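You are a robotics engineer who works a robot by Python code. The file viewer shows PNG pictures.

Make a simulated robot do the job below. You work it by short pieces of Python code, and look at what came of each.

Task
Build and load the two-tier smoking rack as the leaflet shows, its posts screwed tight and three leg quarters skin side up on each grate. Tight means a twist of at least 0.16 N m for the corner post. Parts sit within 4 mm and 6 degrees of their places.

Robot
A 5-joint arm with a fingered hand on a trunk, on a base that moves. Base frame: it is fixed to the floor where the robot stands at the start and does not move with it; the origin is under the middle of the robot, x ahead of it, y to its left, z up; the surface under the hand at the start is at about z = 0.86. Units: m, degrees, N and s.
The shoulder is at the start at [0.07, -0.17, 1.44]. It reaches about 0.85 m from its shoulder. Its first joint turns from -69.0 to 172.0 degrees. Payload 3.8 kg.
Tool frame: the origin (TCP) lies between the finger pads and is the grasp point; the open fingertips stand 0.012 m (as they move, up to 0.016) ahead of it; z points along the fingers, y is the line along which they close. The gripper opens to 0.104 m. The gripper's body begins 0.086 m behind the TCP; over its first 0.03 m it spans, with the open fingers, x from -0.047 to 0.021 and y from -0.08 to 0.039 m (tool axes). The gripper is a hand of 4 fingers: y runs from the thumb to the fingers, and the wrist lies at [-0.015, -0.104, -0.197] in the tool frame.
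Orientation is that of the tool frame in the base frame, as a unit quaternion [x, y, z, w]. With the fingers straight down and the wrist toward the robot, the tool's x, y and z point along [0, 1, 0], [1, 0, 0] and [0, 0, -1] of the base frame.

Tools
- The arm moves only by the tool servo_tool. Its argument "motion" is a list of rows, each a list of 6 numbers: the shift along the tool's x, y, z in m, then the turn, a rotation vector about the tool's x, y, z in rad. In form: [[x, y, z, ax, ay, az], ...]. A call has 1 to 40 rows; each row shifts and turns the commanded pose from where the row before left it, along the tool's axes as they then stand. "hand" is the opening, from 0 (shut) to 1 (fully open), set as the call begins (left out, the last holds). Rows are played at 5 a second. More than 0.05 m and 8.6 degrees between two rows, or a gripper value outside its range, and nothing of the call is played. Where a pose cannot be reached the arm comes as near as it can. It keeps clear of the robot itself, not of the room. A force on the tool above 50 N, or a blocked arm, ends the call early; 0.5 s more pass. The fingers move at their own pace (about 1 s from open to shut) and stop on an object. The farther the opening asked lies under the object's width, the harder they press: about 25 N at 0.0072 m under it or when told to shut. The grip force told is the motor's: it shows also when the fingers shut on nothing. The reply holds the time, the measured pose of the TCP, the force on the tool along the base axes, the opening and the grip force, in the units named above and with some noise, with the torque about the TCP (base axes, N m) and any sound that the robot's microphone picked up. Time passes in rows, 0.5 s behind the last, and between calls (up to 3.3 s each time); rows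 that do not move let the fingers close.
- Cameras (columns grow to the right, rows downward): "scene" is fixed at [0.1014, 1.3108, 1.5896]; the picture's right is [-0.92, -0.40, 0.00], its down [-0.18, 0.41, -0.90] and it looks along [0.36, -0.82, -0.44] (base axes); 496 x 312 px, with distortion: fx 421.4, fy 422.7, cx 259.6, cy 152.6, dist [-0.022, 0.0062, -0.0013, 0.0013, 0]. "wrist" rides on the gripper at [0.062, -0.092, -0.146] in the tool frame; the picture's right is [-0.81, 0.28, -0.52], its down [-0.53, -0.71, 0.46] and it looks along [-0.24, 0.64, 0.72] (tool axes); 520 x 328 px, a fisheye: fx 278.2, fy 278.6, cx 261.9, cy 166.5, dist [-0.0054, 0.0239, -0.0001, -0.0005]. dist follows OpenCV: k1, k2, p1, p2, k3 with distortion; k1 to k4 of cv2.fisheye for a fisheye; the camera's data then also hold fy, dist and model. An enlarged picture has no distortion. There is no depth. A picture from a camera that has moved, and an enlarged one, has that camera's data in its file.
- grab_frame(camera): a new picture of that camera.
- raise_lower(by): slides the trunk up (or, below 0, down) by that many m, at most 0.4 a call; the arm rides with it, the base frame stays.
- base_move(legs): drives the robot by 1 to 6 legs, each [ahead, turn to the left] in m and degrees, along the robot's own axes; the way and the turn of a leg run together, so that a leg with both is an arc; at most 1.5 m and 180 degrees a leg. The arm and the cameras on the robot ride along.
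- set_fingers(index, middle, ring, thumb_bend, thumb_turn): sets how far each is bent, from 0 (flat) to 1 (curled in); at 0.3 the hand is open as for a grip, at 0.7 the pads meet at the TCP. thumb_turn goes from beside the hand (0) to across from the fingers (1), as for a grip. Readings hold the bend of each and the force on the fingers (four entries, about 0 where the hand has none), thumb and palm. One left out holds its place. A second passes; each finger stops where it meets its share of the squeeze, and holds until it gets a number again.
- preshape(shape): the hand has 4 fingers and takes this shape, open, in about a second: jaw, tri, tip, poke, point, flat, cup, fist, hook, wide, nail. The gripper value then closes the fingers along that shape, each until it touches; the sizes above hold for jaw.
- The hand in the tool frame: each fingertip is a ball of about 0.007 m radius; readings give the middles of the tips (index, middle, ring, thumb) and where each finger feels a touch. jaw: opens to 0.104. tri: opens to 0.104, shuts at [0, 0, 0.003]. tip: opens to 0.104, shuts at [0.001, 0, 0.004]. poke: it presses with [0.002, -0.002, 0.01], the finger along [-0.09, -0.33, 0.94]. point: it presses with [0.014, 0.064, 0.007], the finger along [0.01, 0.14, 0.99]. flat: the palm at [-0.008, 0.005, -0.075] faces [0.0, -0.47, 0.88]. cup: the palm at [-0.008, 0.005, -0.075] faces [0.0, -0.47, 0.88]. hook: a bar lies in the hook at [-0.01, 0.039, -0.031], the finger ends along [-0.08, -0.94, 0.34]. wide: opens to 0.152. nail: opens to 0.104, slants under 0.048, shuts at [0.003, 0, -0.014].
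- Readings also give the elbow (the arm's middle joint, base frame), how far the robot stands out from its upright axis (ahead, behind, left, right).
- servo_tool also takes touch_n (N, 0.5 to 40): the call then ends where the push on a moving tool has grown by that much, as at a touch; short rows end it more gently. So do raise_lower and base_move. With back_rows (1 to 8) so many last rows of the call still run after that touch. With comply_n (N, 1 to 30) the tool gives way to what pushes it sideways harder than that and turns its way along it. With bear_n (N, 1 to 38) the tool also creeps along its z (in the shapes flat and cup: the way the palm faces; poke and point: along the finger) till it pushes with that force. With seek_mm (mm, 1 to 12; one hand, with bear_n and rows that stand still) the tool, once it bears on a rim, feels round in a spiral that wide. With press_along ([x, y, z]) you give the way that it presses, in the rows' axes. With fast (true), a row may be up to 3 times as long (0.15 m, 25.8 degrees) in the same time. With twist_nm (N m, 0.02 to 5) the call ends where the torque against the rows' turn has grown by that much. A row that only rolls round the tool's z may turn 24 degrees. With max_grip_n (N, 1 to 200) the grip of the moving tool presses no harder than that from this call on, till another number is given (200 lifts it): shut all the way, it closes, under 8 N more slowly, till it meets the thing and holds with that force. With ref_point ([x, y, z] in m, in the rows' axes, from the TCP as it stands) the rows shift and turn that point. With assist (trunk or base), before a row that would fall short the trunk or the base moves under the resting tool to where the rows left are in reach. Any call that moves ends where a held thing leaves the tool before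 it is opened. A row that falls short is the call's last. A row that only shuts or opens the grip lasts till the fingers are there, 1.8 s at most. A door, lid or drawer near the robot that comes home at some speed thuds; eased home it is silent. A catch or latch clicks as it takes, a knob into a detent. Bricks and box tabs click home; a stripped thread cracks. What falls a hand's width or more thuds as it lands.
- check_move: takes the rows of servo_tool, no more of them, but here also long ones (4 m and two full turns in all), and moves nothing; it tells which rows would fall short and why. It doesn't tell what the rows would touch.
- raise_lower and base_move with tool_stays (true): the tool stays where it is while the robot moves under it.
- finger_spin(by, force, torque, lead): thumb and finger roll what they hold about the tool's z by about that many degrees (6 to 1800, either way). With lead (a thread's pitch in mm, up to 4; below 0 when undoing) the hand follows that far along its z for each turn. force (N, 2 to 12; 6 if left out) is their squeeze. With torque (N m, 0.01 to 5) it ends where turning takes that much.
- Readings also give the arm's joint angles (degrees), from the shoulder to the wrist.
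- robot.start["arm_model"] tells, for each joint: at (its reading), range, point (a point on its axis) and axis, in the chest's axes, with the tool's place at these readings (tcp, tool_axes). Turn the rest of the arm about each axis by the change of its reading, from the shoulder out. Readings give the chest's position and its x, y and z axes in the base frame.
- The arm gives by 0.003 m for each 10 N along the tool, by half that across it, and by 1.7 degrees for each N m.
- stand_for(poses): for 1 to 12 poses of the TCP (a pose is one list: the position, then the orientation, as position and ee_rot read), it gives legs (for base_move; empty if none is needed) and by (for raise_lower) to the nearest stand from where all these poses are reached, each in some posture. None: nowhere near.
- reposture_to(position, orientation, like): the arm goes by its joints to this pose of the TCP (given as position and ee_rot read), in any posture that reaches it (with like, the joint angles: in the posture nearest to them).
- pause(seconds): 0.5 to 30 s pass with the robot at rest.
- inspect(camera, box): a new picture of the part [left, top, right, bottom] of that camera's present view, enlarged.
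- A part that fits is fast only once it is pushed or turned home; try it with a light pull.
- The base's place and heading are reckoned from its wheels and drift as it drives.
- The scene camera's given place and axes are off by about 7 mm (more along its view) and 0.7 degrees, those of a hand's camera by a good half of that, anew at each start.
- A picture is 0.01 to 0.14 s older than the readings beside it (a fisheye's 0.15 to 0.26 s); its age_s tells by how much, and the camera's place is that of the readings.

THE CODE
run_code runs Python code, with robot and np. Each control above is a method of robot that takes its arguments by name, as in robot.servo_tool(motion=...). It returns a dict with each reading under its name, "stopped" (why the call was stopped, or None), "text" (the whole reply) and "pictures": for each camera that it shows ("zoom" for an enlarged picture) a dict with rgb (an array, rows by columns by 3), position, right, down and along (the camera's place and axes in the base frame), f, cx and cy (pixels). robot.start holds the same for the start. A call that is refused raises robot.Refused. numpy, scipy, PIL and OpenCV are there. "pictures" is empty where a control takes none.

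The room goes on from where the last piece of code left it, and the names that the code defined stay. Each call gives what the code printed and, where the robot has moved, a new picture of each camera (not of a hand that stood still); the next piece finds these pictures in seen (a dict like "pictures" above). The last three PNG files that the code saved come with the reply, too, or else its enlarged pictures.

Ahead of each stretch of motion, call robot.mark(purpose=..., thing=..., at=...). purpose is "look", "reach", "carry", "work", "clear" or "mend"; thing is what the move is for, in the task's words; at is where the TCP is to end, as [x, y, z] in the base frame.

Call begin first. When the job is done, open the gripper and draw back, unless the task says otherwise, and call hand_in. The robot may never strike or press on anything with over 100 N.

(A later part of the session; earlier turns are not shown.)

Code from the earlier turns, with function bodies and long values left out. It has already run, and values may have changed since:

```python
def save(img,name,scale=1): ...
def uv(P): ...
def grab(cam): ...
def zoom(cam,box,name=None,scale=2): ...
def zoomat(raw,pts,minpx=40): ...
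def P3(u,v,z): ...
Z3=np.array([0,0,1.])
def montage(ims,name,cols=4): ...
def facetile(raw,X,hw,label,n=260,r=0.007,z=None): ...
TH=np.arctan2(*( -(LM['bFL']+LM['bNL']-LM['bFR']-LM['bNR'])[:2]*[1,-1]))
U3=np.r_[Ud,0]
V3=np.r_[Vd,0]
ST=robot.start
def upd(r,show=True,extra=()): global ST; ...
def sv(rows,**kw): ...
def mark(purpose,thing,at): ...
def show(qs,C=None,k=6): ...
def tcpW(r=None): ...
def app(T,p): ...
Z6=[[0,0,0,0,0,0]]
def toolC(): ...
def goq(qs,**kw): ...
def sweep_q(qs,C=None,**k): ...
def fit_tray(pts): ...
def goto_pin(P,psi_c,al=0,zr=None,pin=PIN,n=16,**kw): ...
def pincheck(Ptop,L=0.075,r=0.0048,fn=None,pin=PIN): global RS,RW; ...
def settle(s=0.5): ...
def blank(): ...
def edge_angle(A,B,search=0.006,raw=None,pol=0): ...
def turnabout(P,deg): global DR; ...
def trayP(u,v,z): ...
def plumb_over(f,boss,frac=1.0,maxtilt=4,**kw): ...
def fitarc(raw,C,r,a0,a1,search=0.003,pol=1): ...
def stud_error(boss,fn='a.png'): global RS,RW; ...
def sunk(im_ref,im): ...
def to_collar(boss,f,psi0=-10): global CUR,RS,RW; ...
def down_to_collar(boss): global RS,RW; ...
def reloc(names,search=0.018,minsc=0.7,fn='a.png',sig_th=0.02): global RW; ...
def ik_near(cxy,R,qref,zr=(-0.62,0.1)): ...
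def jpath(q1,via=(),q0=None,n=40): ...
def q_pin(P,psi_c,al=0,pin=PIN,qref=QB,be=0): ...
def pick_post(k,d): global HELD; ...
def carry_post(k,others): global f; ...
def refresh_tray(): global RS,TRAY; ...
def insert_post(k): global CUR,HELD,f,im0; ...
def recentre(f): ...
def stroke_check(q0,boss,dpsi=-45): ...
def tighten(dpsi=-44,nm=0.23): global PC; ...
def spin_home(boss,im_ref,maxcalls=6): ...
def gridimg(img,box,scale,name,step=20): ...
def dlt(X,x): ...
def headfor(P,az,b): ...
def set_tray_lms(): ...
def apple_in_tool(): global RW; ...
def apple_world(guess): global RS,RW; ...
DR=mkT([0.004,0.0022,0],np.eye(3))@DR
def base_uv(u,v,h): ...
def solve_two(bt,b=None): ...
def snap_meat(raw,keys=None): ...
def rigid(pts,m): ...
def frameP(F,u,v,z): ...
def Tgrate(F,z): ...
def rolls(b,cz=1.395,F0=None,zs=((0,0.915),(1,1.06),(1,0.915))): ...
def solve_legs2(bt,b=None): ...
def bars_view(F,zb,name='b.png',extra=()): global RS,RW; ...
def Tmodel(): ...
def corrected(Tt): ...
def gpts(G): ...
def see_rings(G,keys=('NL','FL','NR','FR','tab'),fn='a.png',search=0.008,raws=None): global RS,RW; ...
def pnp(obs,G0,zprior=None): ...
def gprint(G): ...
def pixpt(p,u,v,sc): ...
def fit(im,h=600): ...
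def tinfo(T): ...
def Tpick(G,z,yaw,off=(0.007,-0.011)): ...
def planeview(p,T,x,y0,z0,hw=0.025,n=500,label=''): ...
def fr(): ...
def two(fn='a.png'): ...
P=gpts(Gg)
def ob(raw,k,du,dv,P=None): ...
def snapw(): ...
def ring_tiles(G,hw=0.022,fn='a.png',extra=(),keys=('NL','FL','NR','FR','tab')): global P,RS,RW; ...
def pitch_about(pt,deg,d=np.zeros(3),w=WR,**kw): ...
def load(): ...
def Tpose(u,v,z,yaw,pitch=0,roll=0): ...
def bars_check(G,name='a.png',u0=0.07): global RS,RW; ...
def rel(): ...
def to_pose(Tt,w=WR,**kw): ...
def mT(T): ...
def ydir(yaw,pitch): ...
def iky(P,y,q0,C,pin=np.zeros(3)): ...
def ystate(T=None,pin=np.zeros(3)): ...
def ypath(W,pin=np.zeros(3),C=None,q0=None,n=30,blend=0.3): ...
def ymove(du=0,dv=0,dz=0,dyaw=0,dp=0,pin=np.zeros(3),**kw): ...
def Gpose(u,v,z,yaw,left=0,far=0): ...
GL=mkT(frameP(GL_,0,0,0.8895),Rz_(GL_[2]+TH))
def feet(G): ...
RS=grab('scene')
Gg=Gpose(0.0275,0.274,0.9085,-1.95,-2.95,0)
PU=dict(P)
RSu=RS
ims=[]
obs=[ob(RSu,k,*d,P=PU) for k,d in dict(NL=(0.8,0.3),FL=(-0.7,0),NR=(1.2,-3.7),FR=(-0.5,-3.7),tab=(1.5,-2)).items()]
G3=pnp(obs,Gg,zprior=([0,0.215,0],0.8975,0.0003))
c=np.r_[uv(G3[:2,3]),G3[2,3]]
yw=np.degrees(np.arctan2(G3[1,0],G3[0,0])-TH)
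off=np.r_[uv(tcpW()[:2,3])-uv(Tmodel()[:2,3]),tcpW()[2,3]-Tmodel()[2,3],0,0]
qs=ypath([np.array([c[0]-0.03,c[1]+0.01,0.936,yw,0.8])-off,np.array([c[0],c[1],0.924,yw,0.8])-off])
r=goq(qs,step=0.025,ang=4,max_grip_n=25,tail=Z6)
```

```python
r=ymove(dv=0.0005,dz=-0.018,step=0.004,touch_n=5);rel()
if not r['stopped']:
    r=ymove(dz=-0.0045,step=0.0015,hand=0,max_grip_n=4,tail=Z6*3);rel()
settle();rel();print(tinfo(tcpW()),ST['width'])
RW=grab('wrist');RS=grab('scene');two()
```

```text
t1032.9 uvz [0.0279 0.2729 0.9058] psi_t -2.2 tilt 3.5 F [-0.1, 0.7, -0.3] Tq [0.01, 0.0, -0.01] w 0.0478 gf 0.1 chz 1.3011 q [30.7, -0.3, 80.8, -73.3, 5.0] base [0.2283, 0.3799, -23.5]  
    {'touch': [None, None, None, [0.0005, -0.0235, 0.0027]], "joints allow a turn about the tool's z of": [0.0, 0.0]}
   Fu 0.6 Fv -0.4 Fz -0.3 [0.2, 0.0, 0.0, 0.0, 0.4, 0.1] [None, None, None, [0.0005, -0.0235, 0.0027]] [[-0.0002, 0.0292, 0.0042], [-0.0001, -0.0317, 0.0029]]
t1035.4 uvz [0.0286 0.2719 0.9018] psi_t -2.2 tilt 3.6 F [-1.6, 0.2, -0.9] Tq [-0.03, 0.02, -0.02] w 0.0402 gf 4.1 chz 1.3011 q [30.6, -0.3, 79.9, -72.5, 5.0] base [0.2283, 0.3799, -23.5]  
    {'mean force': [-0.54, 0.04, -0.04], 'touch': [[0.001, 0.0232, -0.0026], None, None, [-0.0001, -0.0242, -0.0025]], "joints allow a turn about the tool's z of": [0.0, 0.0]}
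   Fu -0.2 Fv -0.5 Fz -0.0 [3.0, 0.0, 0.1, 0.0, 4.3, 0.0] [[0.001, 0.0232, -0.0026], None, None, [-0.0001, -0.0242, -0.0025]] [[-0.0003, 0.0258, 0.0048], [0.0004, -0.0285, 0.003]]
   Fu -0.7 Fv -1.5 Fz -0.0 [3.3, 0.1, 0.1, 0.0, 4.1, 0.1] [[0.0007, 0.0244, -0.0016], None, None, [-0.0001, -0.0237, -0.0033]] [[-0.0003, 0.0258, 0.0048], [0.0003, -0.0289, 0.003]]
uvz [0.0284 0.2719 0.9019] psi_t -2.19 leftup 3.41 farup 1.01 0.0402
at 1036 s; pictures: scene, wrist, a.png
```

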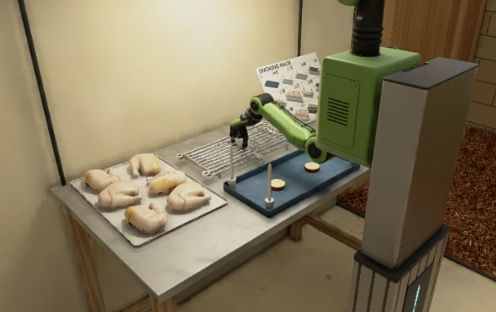

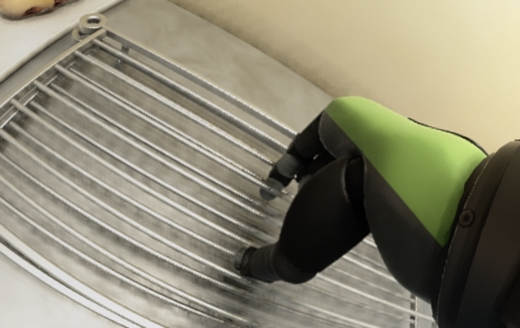

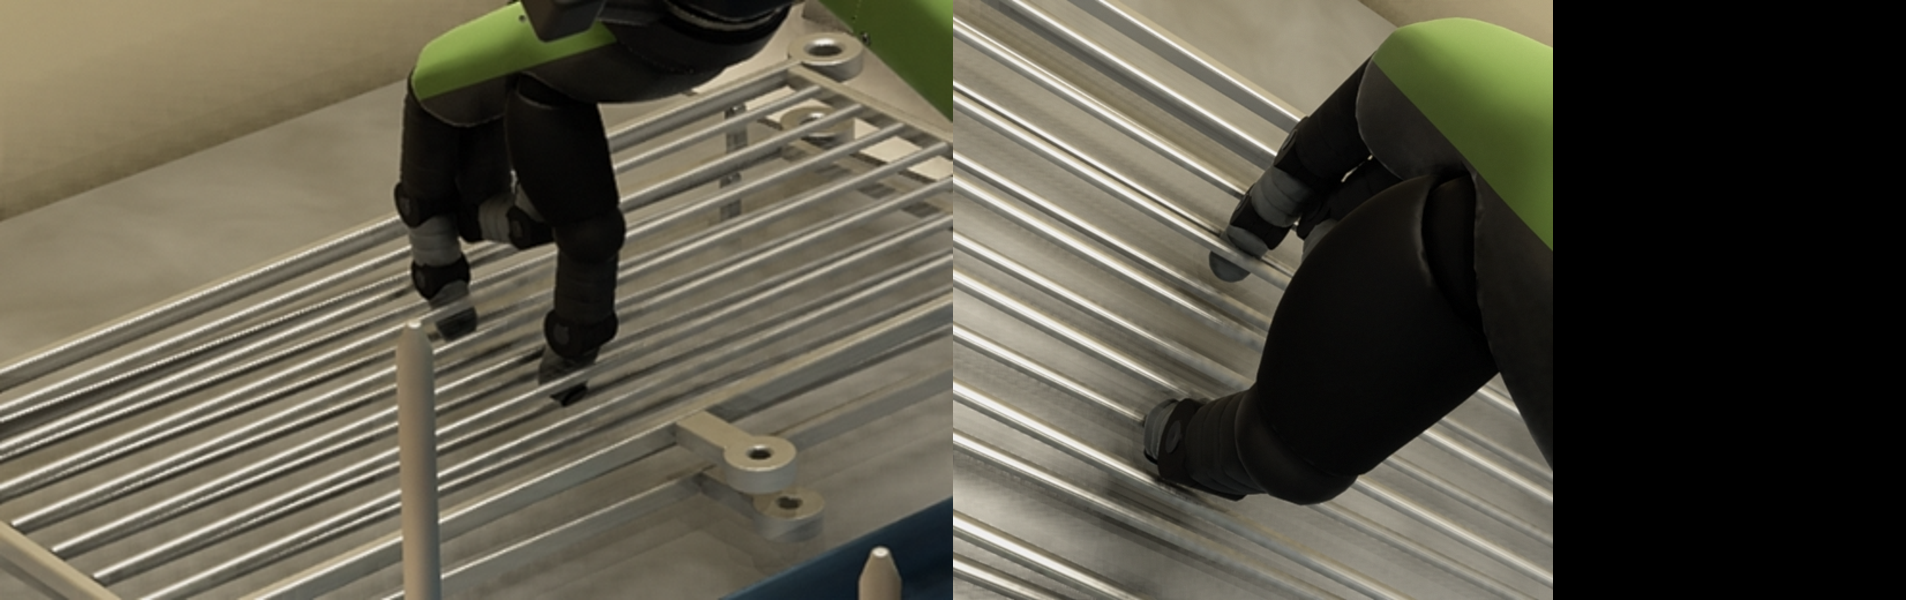

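```python
mark('carry','grate',toolC()[:3,3]+0.02*Z3)
r=sv(Z6*2,max_grip_n=13);rel()
r=sv(Z6*4,max_grip_n=22);rel();load()
settle();rel();load();print(tinfo(tcpW()),ST['width'])
RW=grab('wrist');RS=grab('scene')
def whole(fn='a.png'):
    T=toolC();c=T[:3,3]
    z1=zoomat(RS,np.array([c+a*U3+b*V3+h*Z3 for a in(-.23,.23) for b in(-.1,.1) for h in(-.04,.03)]));save(z1['rgb'],fn,2.5)
two('b.png');whole()
```

```text
t1037.3 uvz [0.0277 0.273  0.9005] psi_t -2.3 tilt 3.5 F [0.3, -0.3, -2.0] Tq [0.04, 0.02, 0.03] w 0.0365 gf 13.1 chz 1.3024 q [30.7, -0.3, 80.0, -72.7, 5.0] base [0.2283, 0.3799, -23.5]  
    {'mean force': [-0.79, -0.04, -0.39], 'touch': [[0.0001, 0.0237, -0.0055], None, None, [0.0011, -0.0241, -0.0034]], "joints allow a turn about the tool's z of": [0.0, 0.0]}
   Fu -0.4 Fv -0.7 Fz -0.4 [12.5, 0.1, 0.0, 0.0, 12.9, 0.1] [[0.0001, 0.0237, -0.0055], None, None, [0.0011, -0.0241, -0.0034]] [[-0.0005, 0.0231, 0.0036], [0.0012, -0.0265, 0.003]]
t1038.2 uvz [0.0274 0.2728 0.9005] psi_t -2.3 tilt 3.5 F [-0.5, 0.2, -3.0] Tq [-0.06, -0.01, 0.02] w 0.0326 gf 21.7 chz 1.3024 q [30.6, -0.3, 80.0, -72.7, 5.1] base [0.2283, 0.3799, -23.5]  
    {'mean force': [-0.18, -0.11, -2.62], 'touch': [[0.0002, 0.0245, -0.0117], None, None, [0.0, -0.0228, -0.0081]], "joints allow a turn about the tool's z of": [0.0, 0.0]}
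   Fu -0.2 Fv -0.1 Fz -2.6 [23.1, 0.0, 0.0, 0.0, 22.4, 0.0] [[0.0002, 0.0245, -0.0117], None, None, [0.0, -0.0228, -0.0081]] [[0.0001, 0.0202, 0.0017], [-0.0001, -0.0236, 0.0017]]
   Fz -2.62 Fu -0.18 Fv -0.12  load at u 19.1 v -13.2 mm  Tz 0.02 [23.1, 0.0, 0.0, 0.0, 22.4, 0.0]
   Fu -0.3 Fv 0.2 Fz -2.5 [23.1, 0.0, 0.0, 0.0, 22.5, 0.0] [[-0.0002, 0.0253, -0.0113], None, None, [-0.001, -0.0228, -0.0087]] [[0.0001, 0.0202, 0.0017], [-0.0001, -0.0236, 0.0017]]
   Fz -2.54 Fu -0.27 Fv 0.20  load at u -2.1 v 14.0 mm  Tz 0.01 [23.1, 0.0, 0.0, 0.0, 22.5, 0.0]
uvz [0.0274 0.2728 0.9005] psi_t -2.34 leftup 3.38 farup 0.84 0.032
at 1039 s; pictures: scene, wrist, b.png, a.png
```

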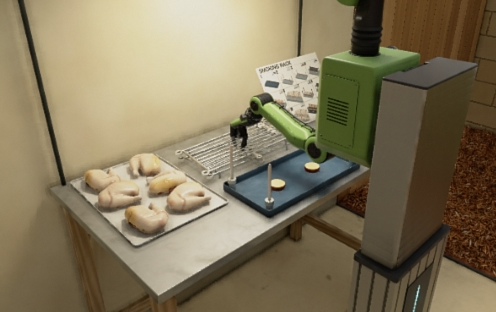

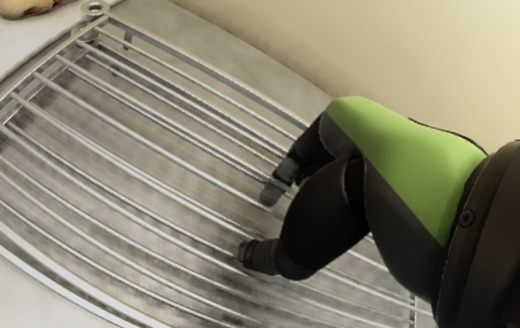

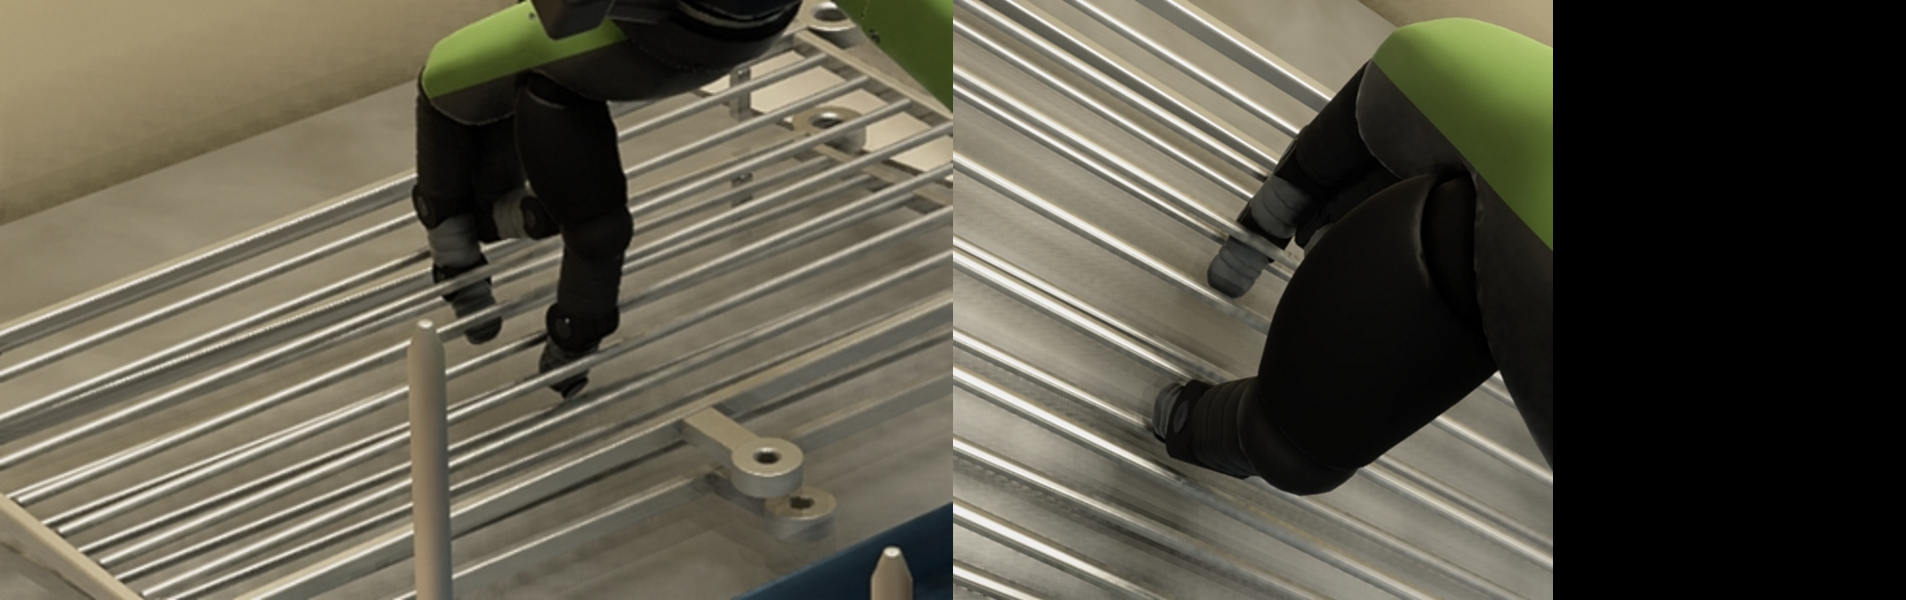

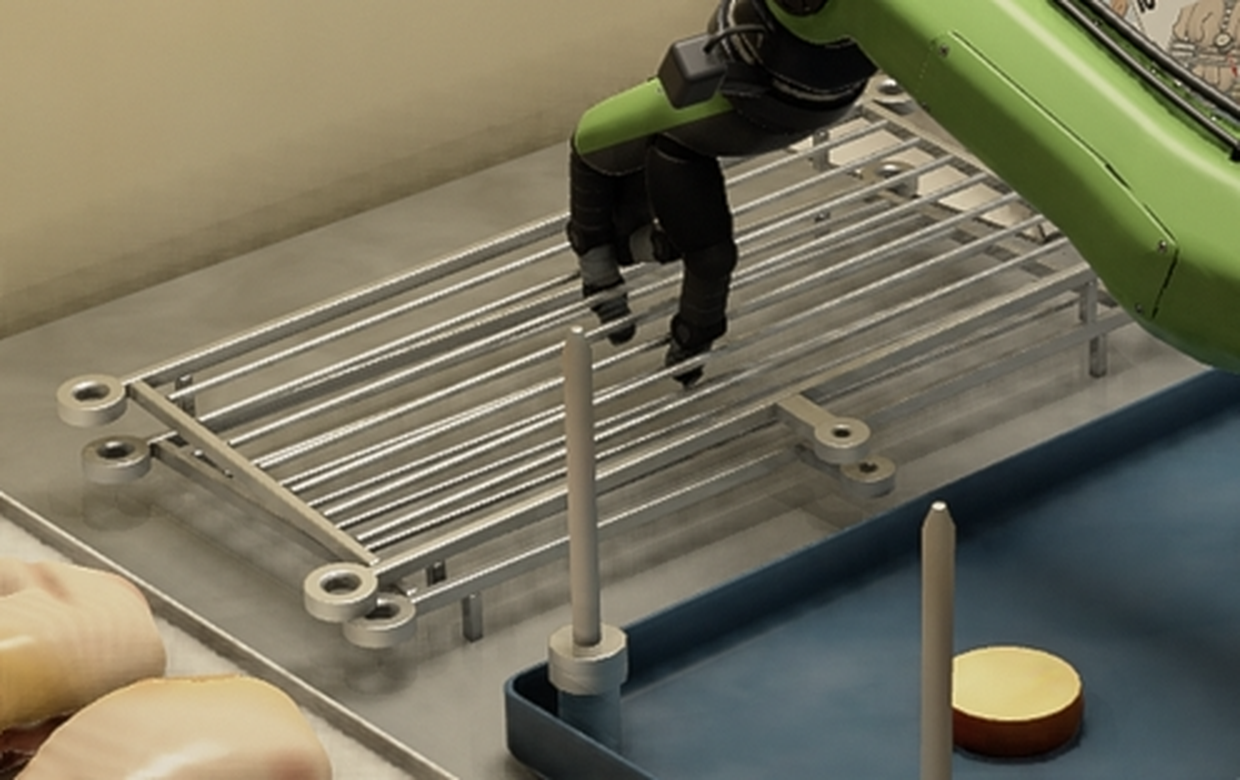

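```python
r=ymove(dz=0.010,dp=-1.0,step=0.002,tail=Z6*2);rel();load()
settle();rel();load();print(tinfo(tcpW()),ST['width'])
RW=grab('wrist');RS=grab('scene');two('b.png');whole()
```

```text
t1040.7 uvz [0.0264 0.2732 0.9103] psi_t -2.3 tilt 3.3 F [-0.4, -0.7, -8.7] Tq [-0.01, -0.05, 0.01] w 0.032 gf 22.2 chz 1.3025 q [31.6, -0.3, 80.6, -74.9, 5.0] base [0.2283, 0.3799, -23.5]  
    {'mean force': [-0.17, -0.32, -9.65], 'touch': [[0.0016, 0.0255, -0.0113], None, None, [0.0005, -0.0232, -0.0084]], "joints allow a turn about the tool's z of": [0.0, 0.0]}
   Fu -0.4 Fv -0.0 Fz -9.7 [22.8, 0.1, 0.0, 0.1, 22.8, 0.1] [[0.0016, 0.0255, -0.0113], None, None, [0.0005, -0.0232, -0.0084]] [[0.0001, 0.0202, 0.0017], [-0.0004, -0.0225, 0.0028]]
   Fz -9.65 Fu -0.36 Fv -0.02  load at u -1.3 v -5.1 mm  Tz 0.01 [22.8, 0.1, 0.0, 0.1, 22.8, 0.1]
   Fu 0.0 Fv -0.2 Fz -9.3 [22.9, 0.0, 0.1, 0.0, 22.8, 0.0] [[0.0003, 0.0247, -0.0113], None, None, [0.0005, -0.0234, -0.0078]] [[0.0001, 0.0202, 0.0017], [-0.0004, -0.0225, 0.0028]]
   Fz -9.28 Fu 0.00 Fv -0.19  load at u 2.1 v -5.7 mm  Tz 0.03 [22.9, 0.0, 0.1, 0.0, 22.8, 0.0]
uvz [0.0261 0.2731 0.9101] psi_t -2.32 leftup 3.28 farup 0.12 0.032
at 1041 s; pictures: scene, wrist, b.png, a.png
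```

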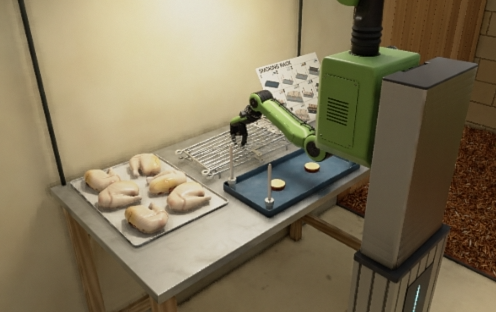

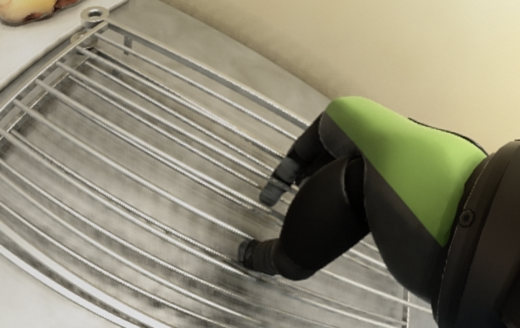

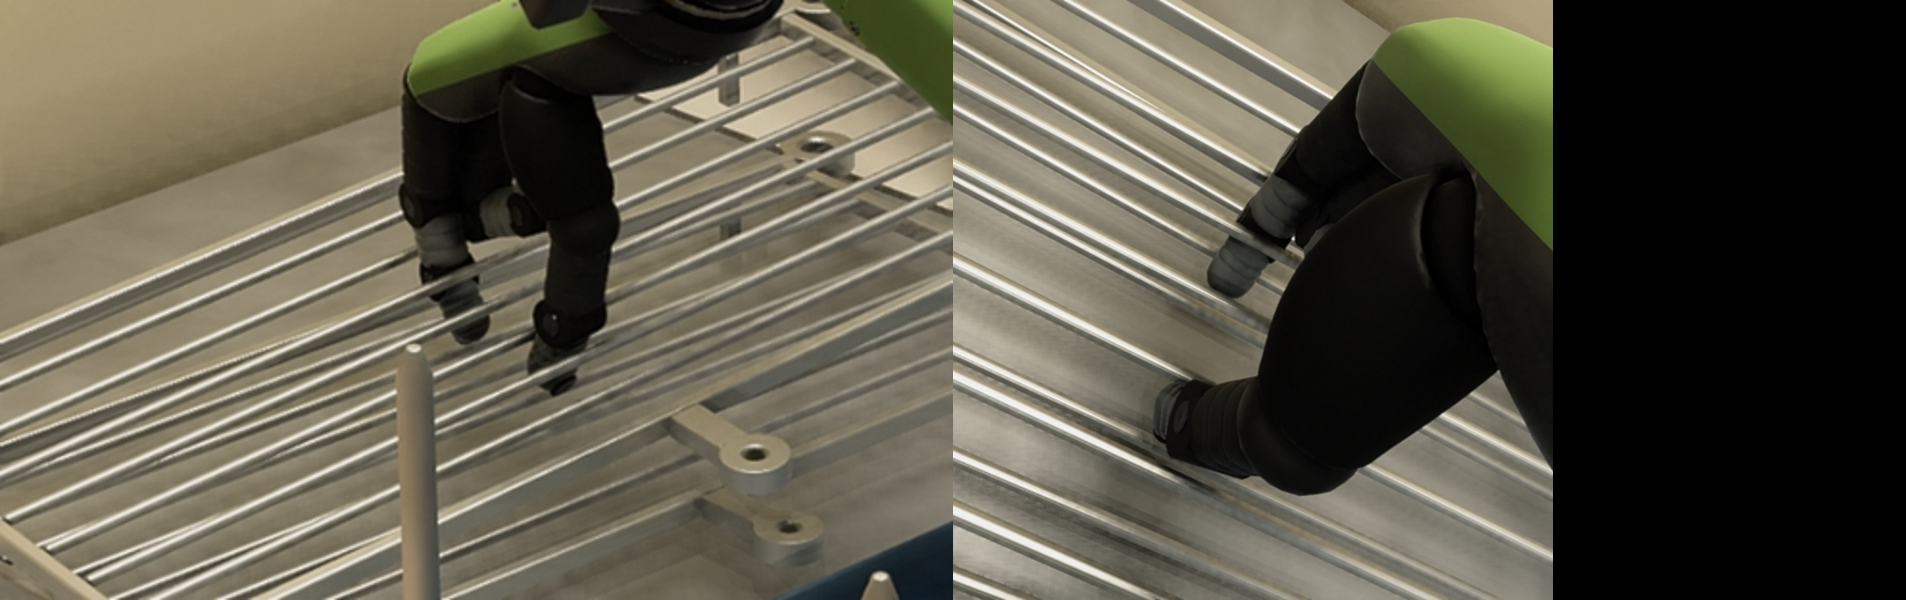

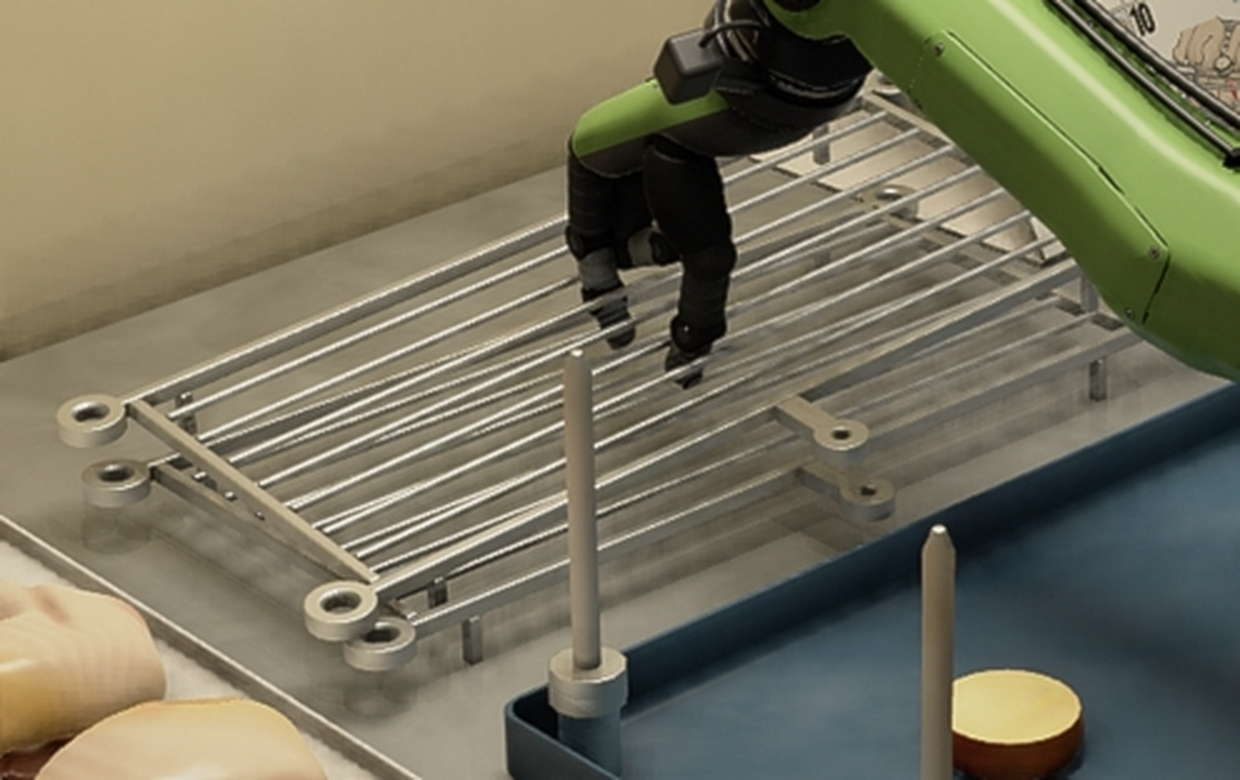

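```python
mark('mend','grate',toolC()[:3,3]-0.008*Z3)
r=ymove(dz=-0.0075,dv=0.001,step=0.002,tail=Z6,touch_n=4);rel()
def feetpic(fn='b.png',extra=()):
    global RS
    RS=grab('scene');ims=[]
    for k,(u,v) in dict(NL=(0.166,-0.088),NR=(-0.166,-0.088),FR=(-0.166,0.088)).items():
        im,_=facetile(RS,app(GL,[v,u,0.003]),0.035,k,n=400,r=0);ims.append(im)
    montage(ims+list(extra),fn,cols=3)
settle();load();fr();feetpic()
```

```text
t1042.8 uvz [0.0294 0.2741 0.9028] psi_t -2.3 tilt 3.4 F [0.2, 0.7, -9.1] Tq [0.01, -0.06, 0.0] w 0.0323 gf 21.8 chz 1.3025 q [31.3, -0.4, 79.6, -73.6, 5.0] base [0.2283, 0.3799, -23.5]  
    {'touch': [[0.001, 0.0251, -0.0113], None, None, [0.0008, -0.0235, -0.0086]], "joints allow a turn about the tool's z of": [0.0, 0.0]}
   Fu 0.7 Fv -0.1 Fz -9.1 [23.2, 0.1, 0.0, 0.0, 23.2, 0.1] [[0.001, 0.0251, -0.0113], None, None, [0.0008, -0.0235, -0.0086]] [[0.0001, 0.0202, 0.0017], [-0.0002, -0.0231, 0.0024]]
   Fz -9.27 Fu -0.05 Fv -0.20  load at u 1.6 v -6.7 mm  Tz 0.04 [24.2, 0.0, 0.0, 0.0, 24.3, 0.0]
   bend [0.61, 1.0, 1.0, 0.57, 1.0] ff [24.2, 0.0, 0.0, 0.0, 24.3, 0.0] 
   tips [[0.0001, 0.0202, 0.0017], [-0.0087, -0.002, -0.0581], [-0.0251, -0.0033, -0.0649], [-0.0002, -0.0231, 0.0024]] 
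   touch [[0.0001, 0.026, -0.0108], None, None, [0.0007, -0.0218, -0.0079]]
at 1043 s; pictures: scene, wrist, b.png
```

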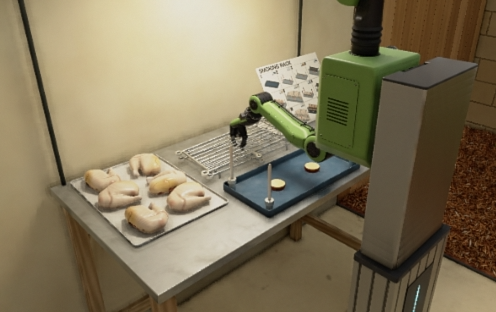

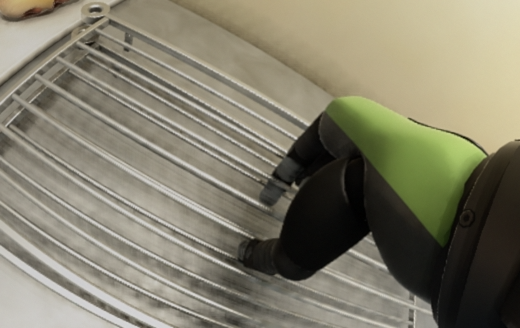

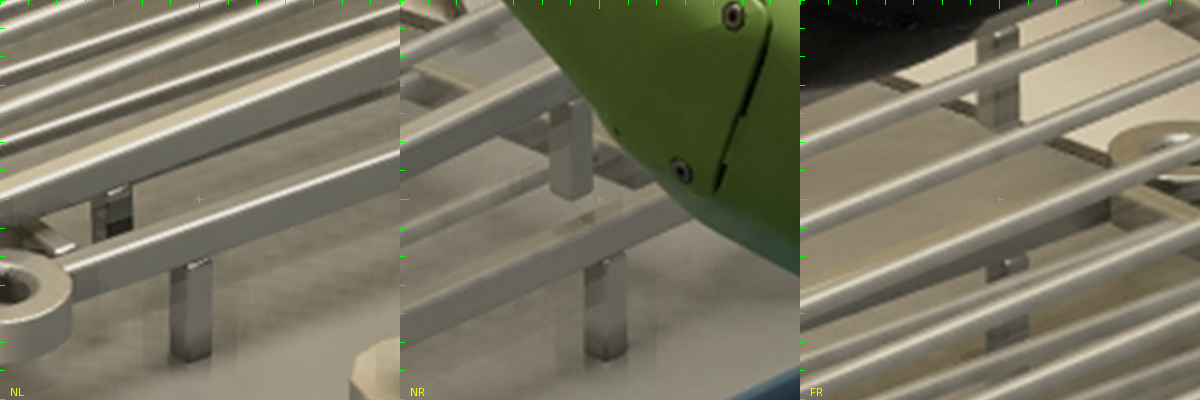

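```python
Gg=Gpose(0.030,0.274,0.9185,-2.4,-3.2,4.0)
ring_tiles(Gg,fn='a.png');PU=dict(P);RSu=RS;RWu=RW
za=zoomat(RS,np.array([P['NL']+0.03*U3-0.03*Z3,P['FL']+0.03*U3,P['NL']-0.06*U3-0.04*Z3]));save(za['rgb'],'b.png',1.6)
```

```text
at 1043 s; pictures: a.png, b.png
```

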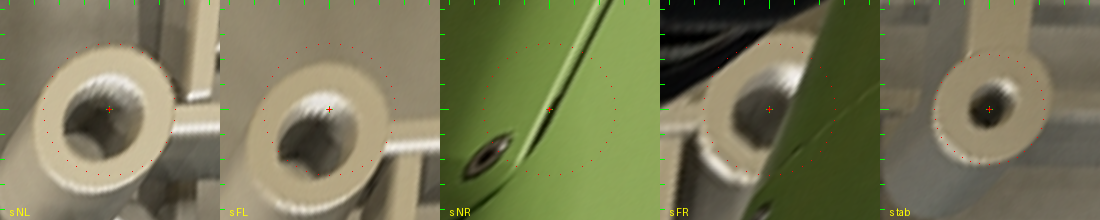

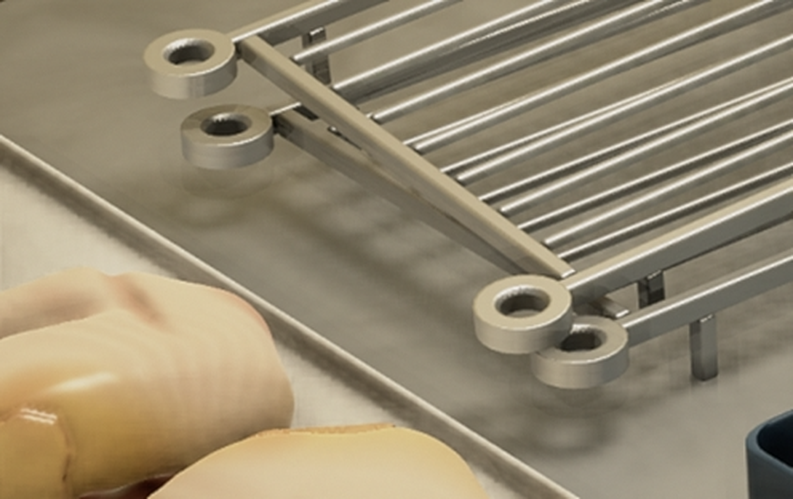

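```python
Ws=[zoom('wrist',[60,0,140,60])];A=[]
for i in range(4):
    settle();A.append(np.r_[ST['mean force'],ST['wrist_torque']]);Ws.append(zoom('wrist',[60,0,140,60]))
A=np.mean(A,0);F=DR[:3,:3]@A[:3];Tq=DR[:3,:3]@A[3:];print(F,'load at u %.1f v %.1f'%(1e3*(Tq@V3)/F[2],-1e3*(Tq@U3)/F[2]))
montage([fit(w['rgb'],330) for w in Ws],'b.png',cols=5)
ring_tiles(Gg,fn='a.png')
```

```text
[-0.0661 -0.1296 -9.3325] load at u 0.3 v -2.5
at 1045 s; pictures: scene, wrist, b.png, a.png
```

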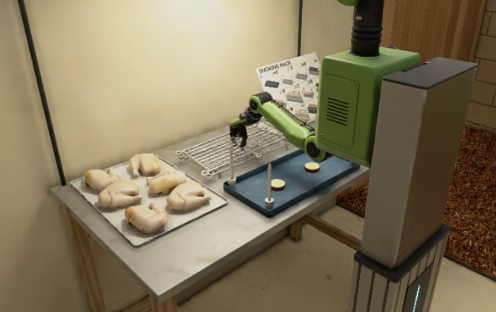

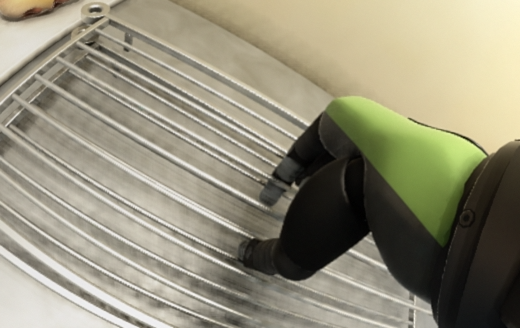

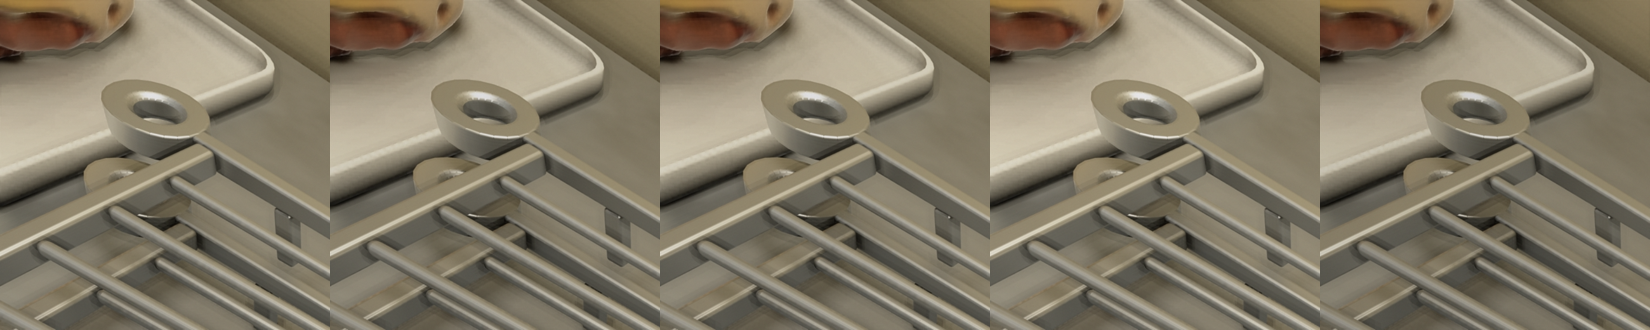

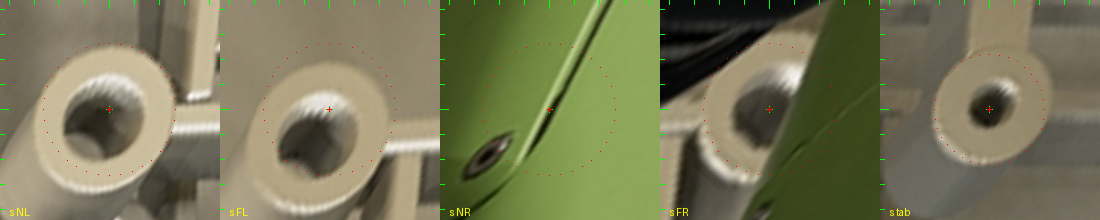

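```python
r=upd(robot.set_fingers(ring=0.93));fr();load()
settle();fr();load();print(ST['width'],ST['grasp_force'])
RW=grab('wrist');RS=grab('scene');two()
```

```text
t1046.2 uvz [0.0292 0.274  0.9027] psi_t -2.3 tilt 3.4 F [0.5, 0.5, -9.9] Tq [-0.02, 0.02, 0.02] w 0.0276 gf 24.4 chz 1.3024 q [31.3, -0.3, 79.6, -73.6, 5.0] base [0.2283, 0.3799, -23.5]  
    {'mean force': [-0.05, -0.01, -8.98], 'touch': [[0.0004, 0.0267, -0.0114], None, None, [-0.0001, -0.0221, -0.0083]]}
   bend [0.61, 1.0, 0.97, 0.57, 1.0] ff [24.3, 0.0, 0.0, 0.0, 24.3, 0.1] 
   tips [[0.0001, 0.0202, 0.0017], [-0.0087, -0.002, -0.0581], [-0.0257, -0.009, -0.0576], [-0.0002, -0.0231, 0.0024]] 
   touch [[0.0004, 0.0267, -0.0114], None, None, [-0.0001, -0.0221, -0.0083]]
   Fz -8.98 Fu -0.03 Fv -0.04  load at u 3.0 v 1.1 mm  Tz 0.02 [24.3, 0.0, 0.0, 0.0, 24.3, 0.1]
   bend [0.61, 1.0, 0.96, 0.57, 1.0] ff [24.3, 0.0, 0.0, 0.1, 24.4, 0.0] 
   tips [[0.0001, 0.0202, 0.0017], [-0.0087, -0.002, -0.0581], [-0.0248, -0.0102, -0.057], [-0.0002, -0.0231, 0.0024]] 
   touch [[0.0005, 0.026, -0.0111], None, None, [-0.0002, -0.0215, -0.0076]]
   Fz -8.73 Fu 0.31 Fv 0.65  load at u -2.6 v -0.1 mm  Tz -0.02 [24.3, 0.0, 0.0, 0.1, 24.4, 0.0]
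0.0276 24.4
at 1047 s; pictures: scene, wrist, a.png
```

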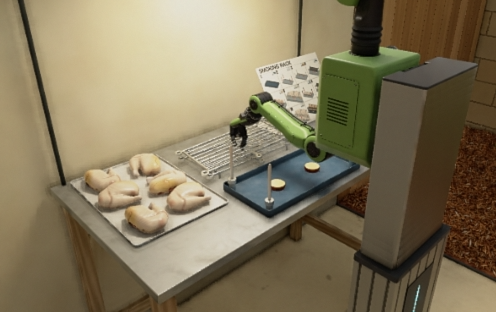

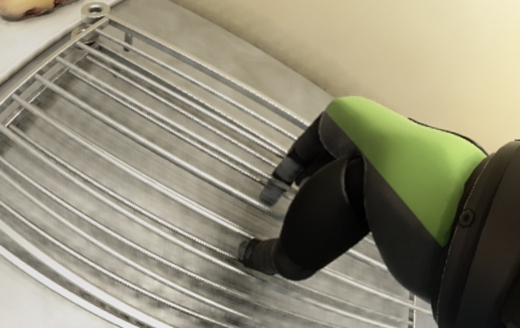

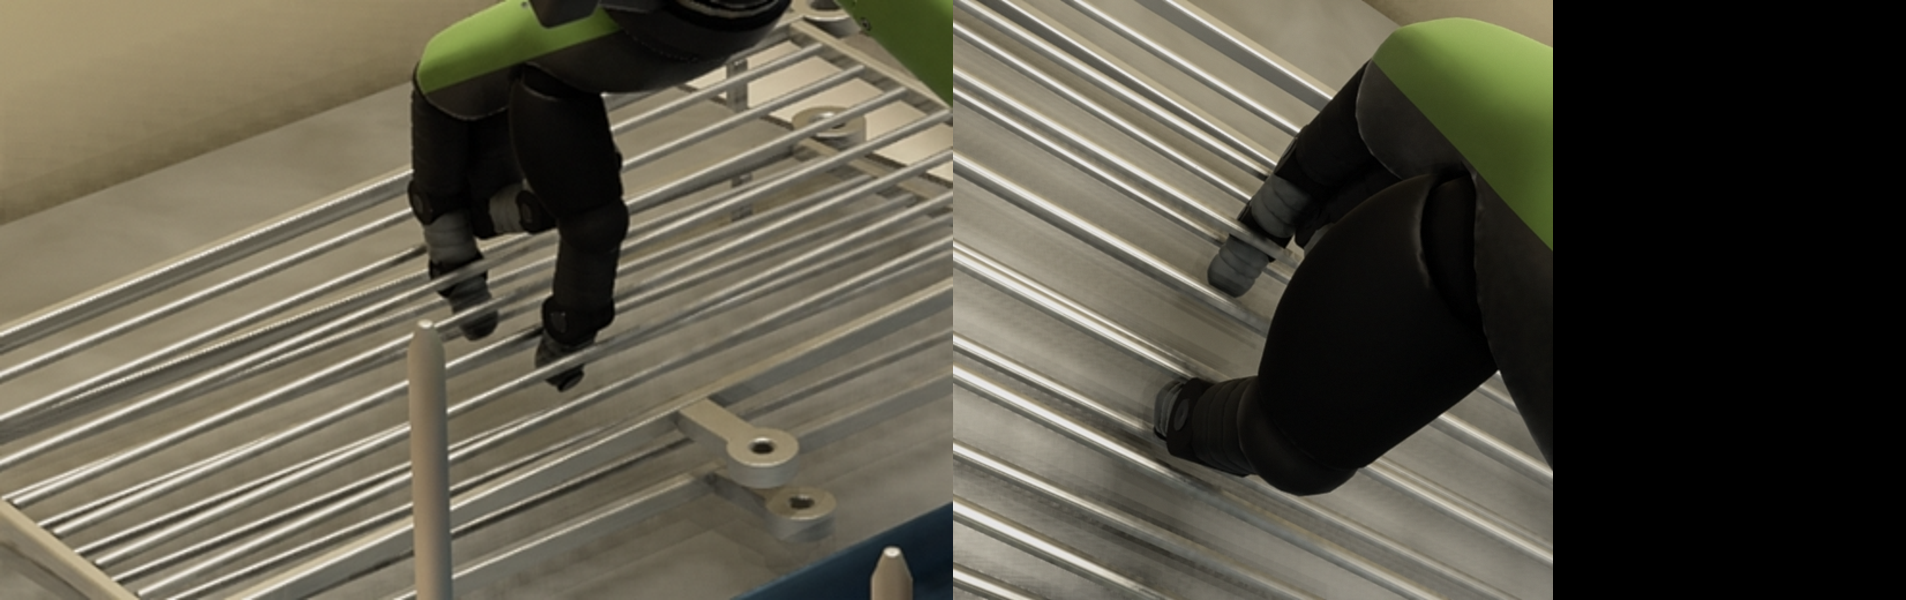

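```python
r=upd(robot.set_fingers(ring=0.84));settle();fr();load()
RW=grab('wrist');RS=grab('scene');two()
```

```text
t1047.6 uvz [0.0292 0.274  0.9027] psi_t -2.3 tilt 3.4 F [0.1, -0.2, -8.6] Tq [-0.01, -0.03, -0.01] w 0.0276 gf 24.7 chz 1.3024 q [31.3, -0.3, 79.6, -73.6, 5.0] base [0.2283, 0.3799, -23.5]  
    {'mean force': [0.02, -0.21, -9.26], 'touch': [[0.001, 0.0259, -0.01], None, None, [0.0001, -0.0218, -0.0073]]}
   bend [0.61, 1.0, 0.9, 0.57, 1.0] ff [24.4, 0.0, 0.0, 0.1, 24.3, 0.0] 
   tips [[0.0001, 0.0202, 0.0017], [-0.0087, -0.002, -0.0581], [-0.0252, -0.0122, -0.0459], [-0.0002, -0.0231, 0.0024]] 
   touch [[0.0006, 0.0264, -0.0101], None, None, [0.0008, -0.0223, -0.0071]]
   Fz -9.75 Fu -0.12 Fv -0.03  load at u -4.2 v 3.1 mm  Tz -0.02 [24.4, 0.0, 0.0, 0.1, 24.3, 0.0]
at 1048 s; pictures: scene, wrist, a.png
```

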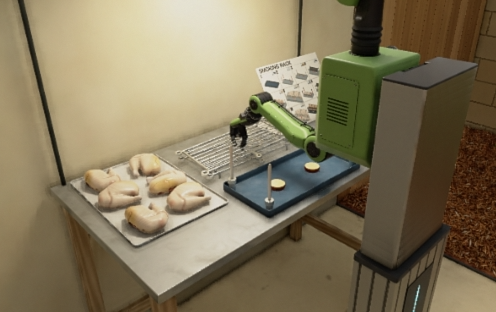

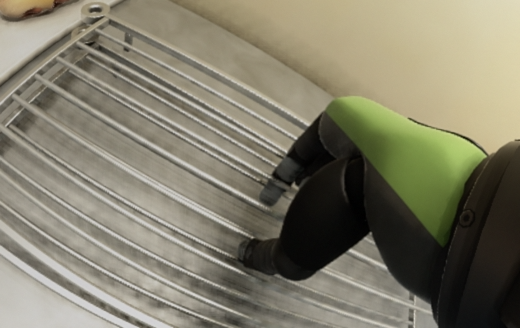

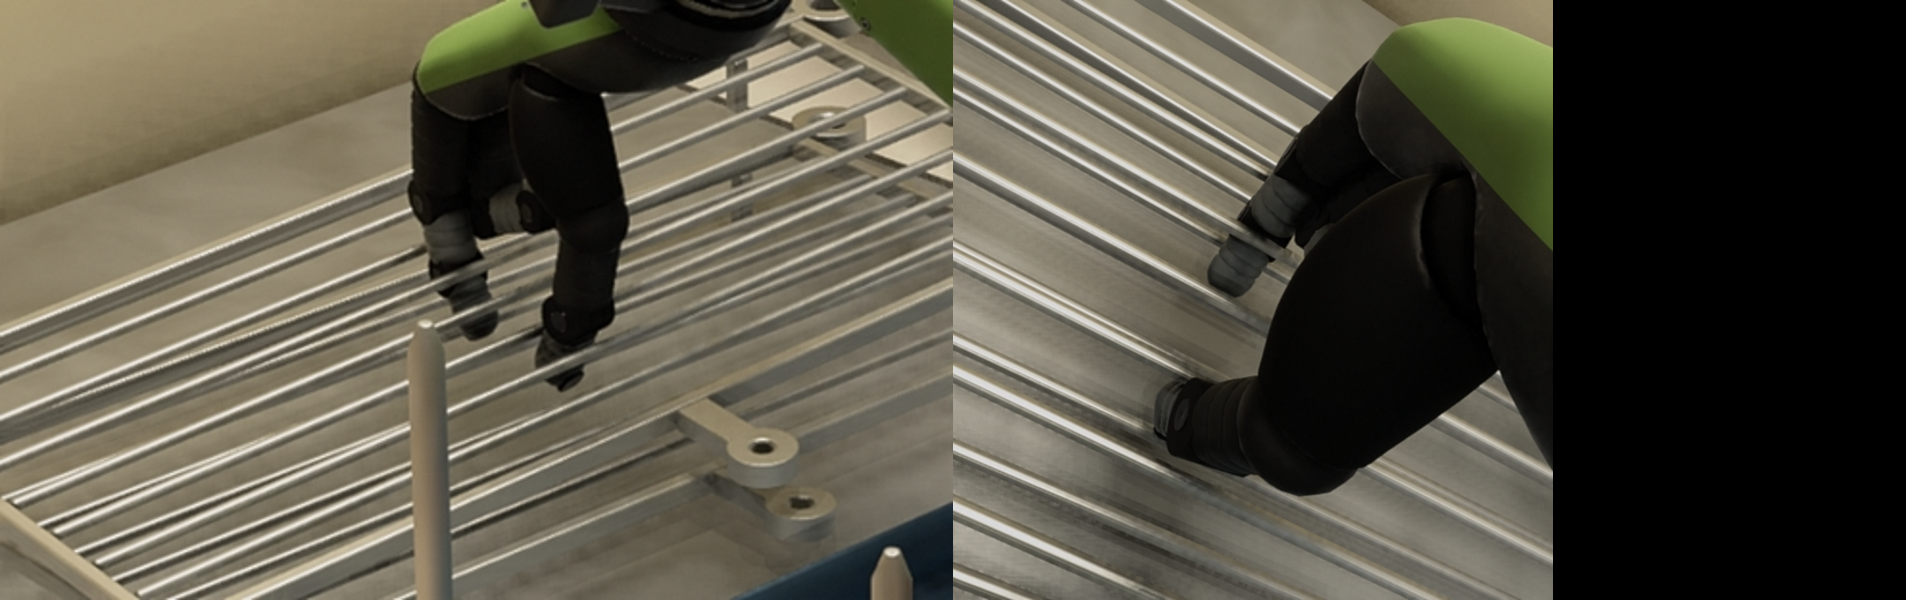

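```python
r=upd(robot.set_fingers(ring=0.76));settle();fr();load()
RW=grab('wrist');RS=grab('scene');two()
```

```text
t1049.0 uvz [0.0292 0.274  0.9027] psi_t -2.3 tilt 3.4 F [-0.9, -1.1, -9.5] Tq [0.04, -0.02, 0.02] w 0.0276 gf 24.4 chz 1.3024 q [31.3, -0.3, 79.6, -73.6, 5.0] base [0.2283, 0.3799, -23.5]  
    {'mean force': [-0.04, 0.34, -9.29], 'touch': [[0.0009, 0.0267, -0.0111], None, None, [-0.0005, -0.0221, -0.009]]}
   bend [0.61, 1.0, 0.84, 0.57, 1.0] ff [24.3, 0.0, 0.1, 0.0, 24.5, 0.0] 
   tips [[0.0001, 0.0202, 0.0017], [-0.0087, -0.002, -0.0581], [-0.0249, -0.01, -0.0321], [-0.0002, -0.0231, 0.0024]] 
   touch [[0.0011, 0.0264, -0.0103], None, None, [-0.0004, -0.0213, -0.0082]]
   Fz -9.26 Fu -0.15 Fv -0.08  load at u -2.8 v -3.5 mm  Tz -0.02 [24.3, 0.0, 0.1, 0.0, 24.5, 0.0]
at 1050 s; pictures: scene, wrist, a.png
```

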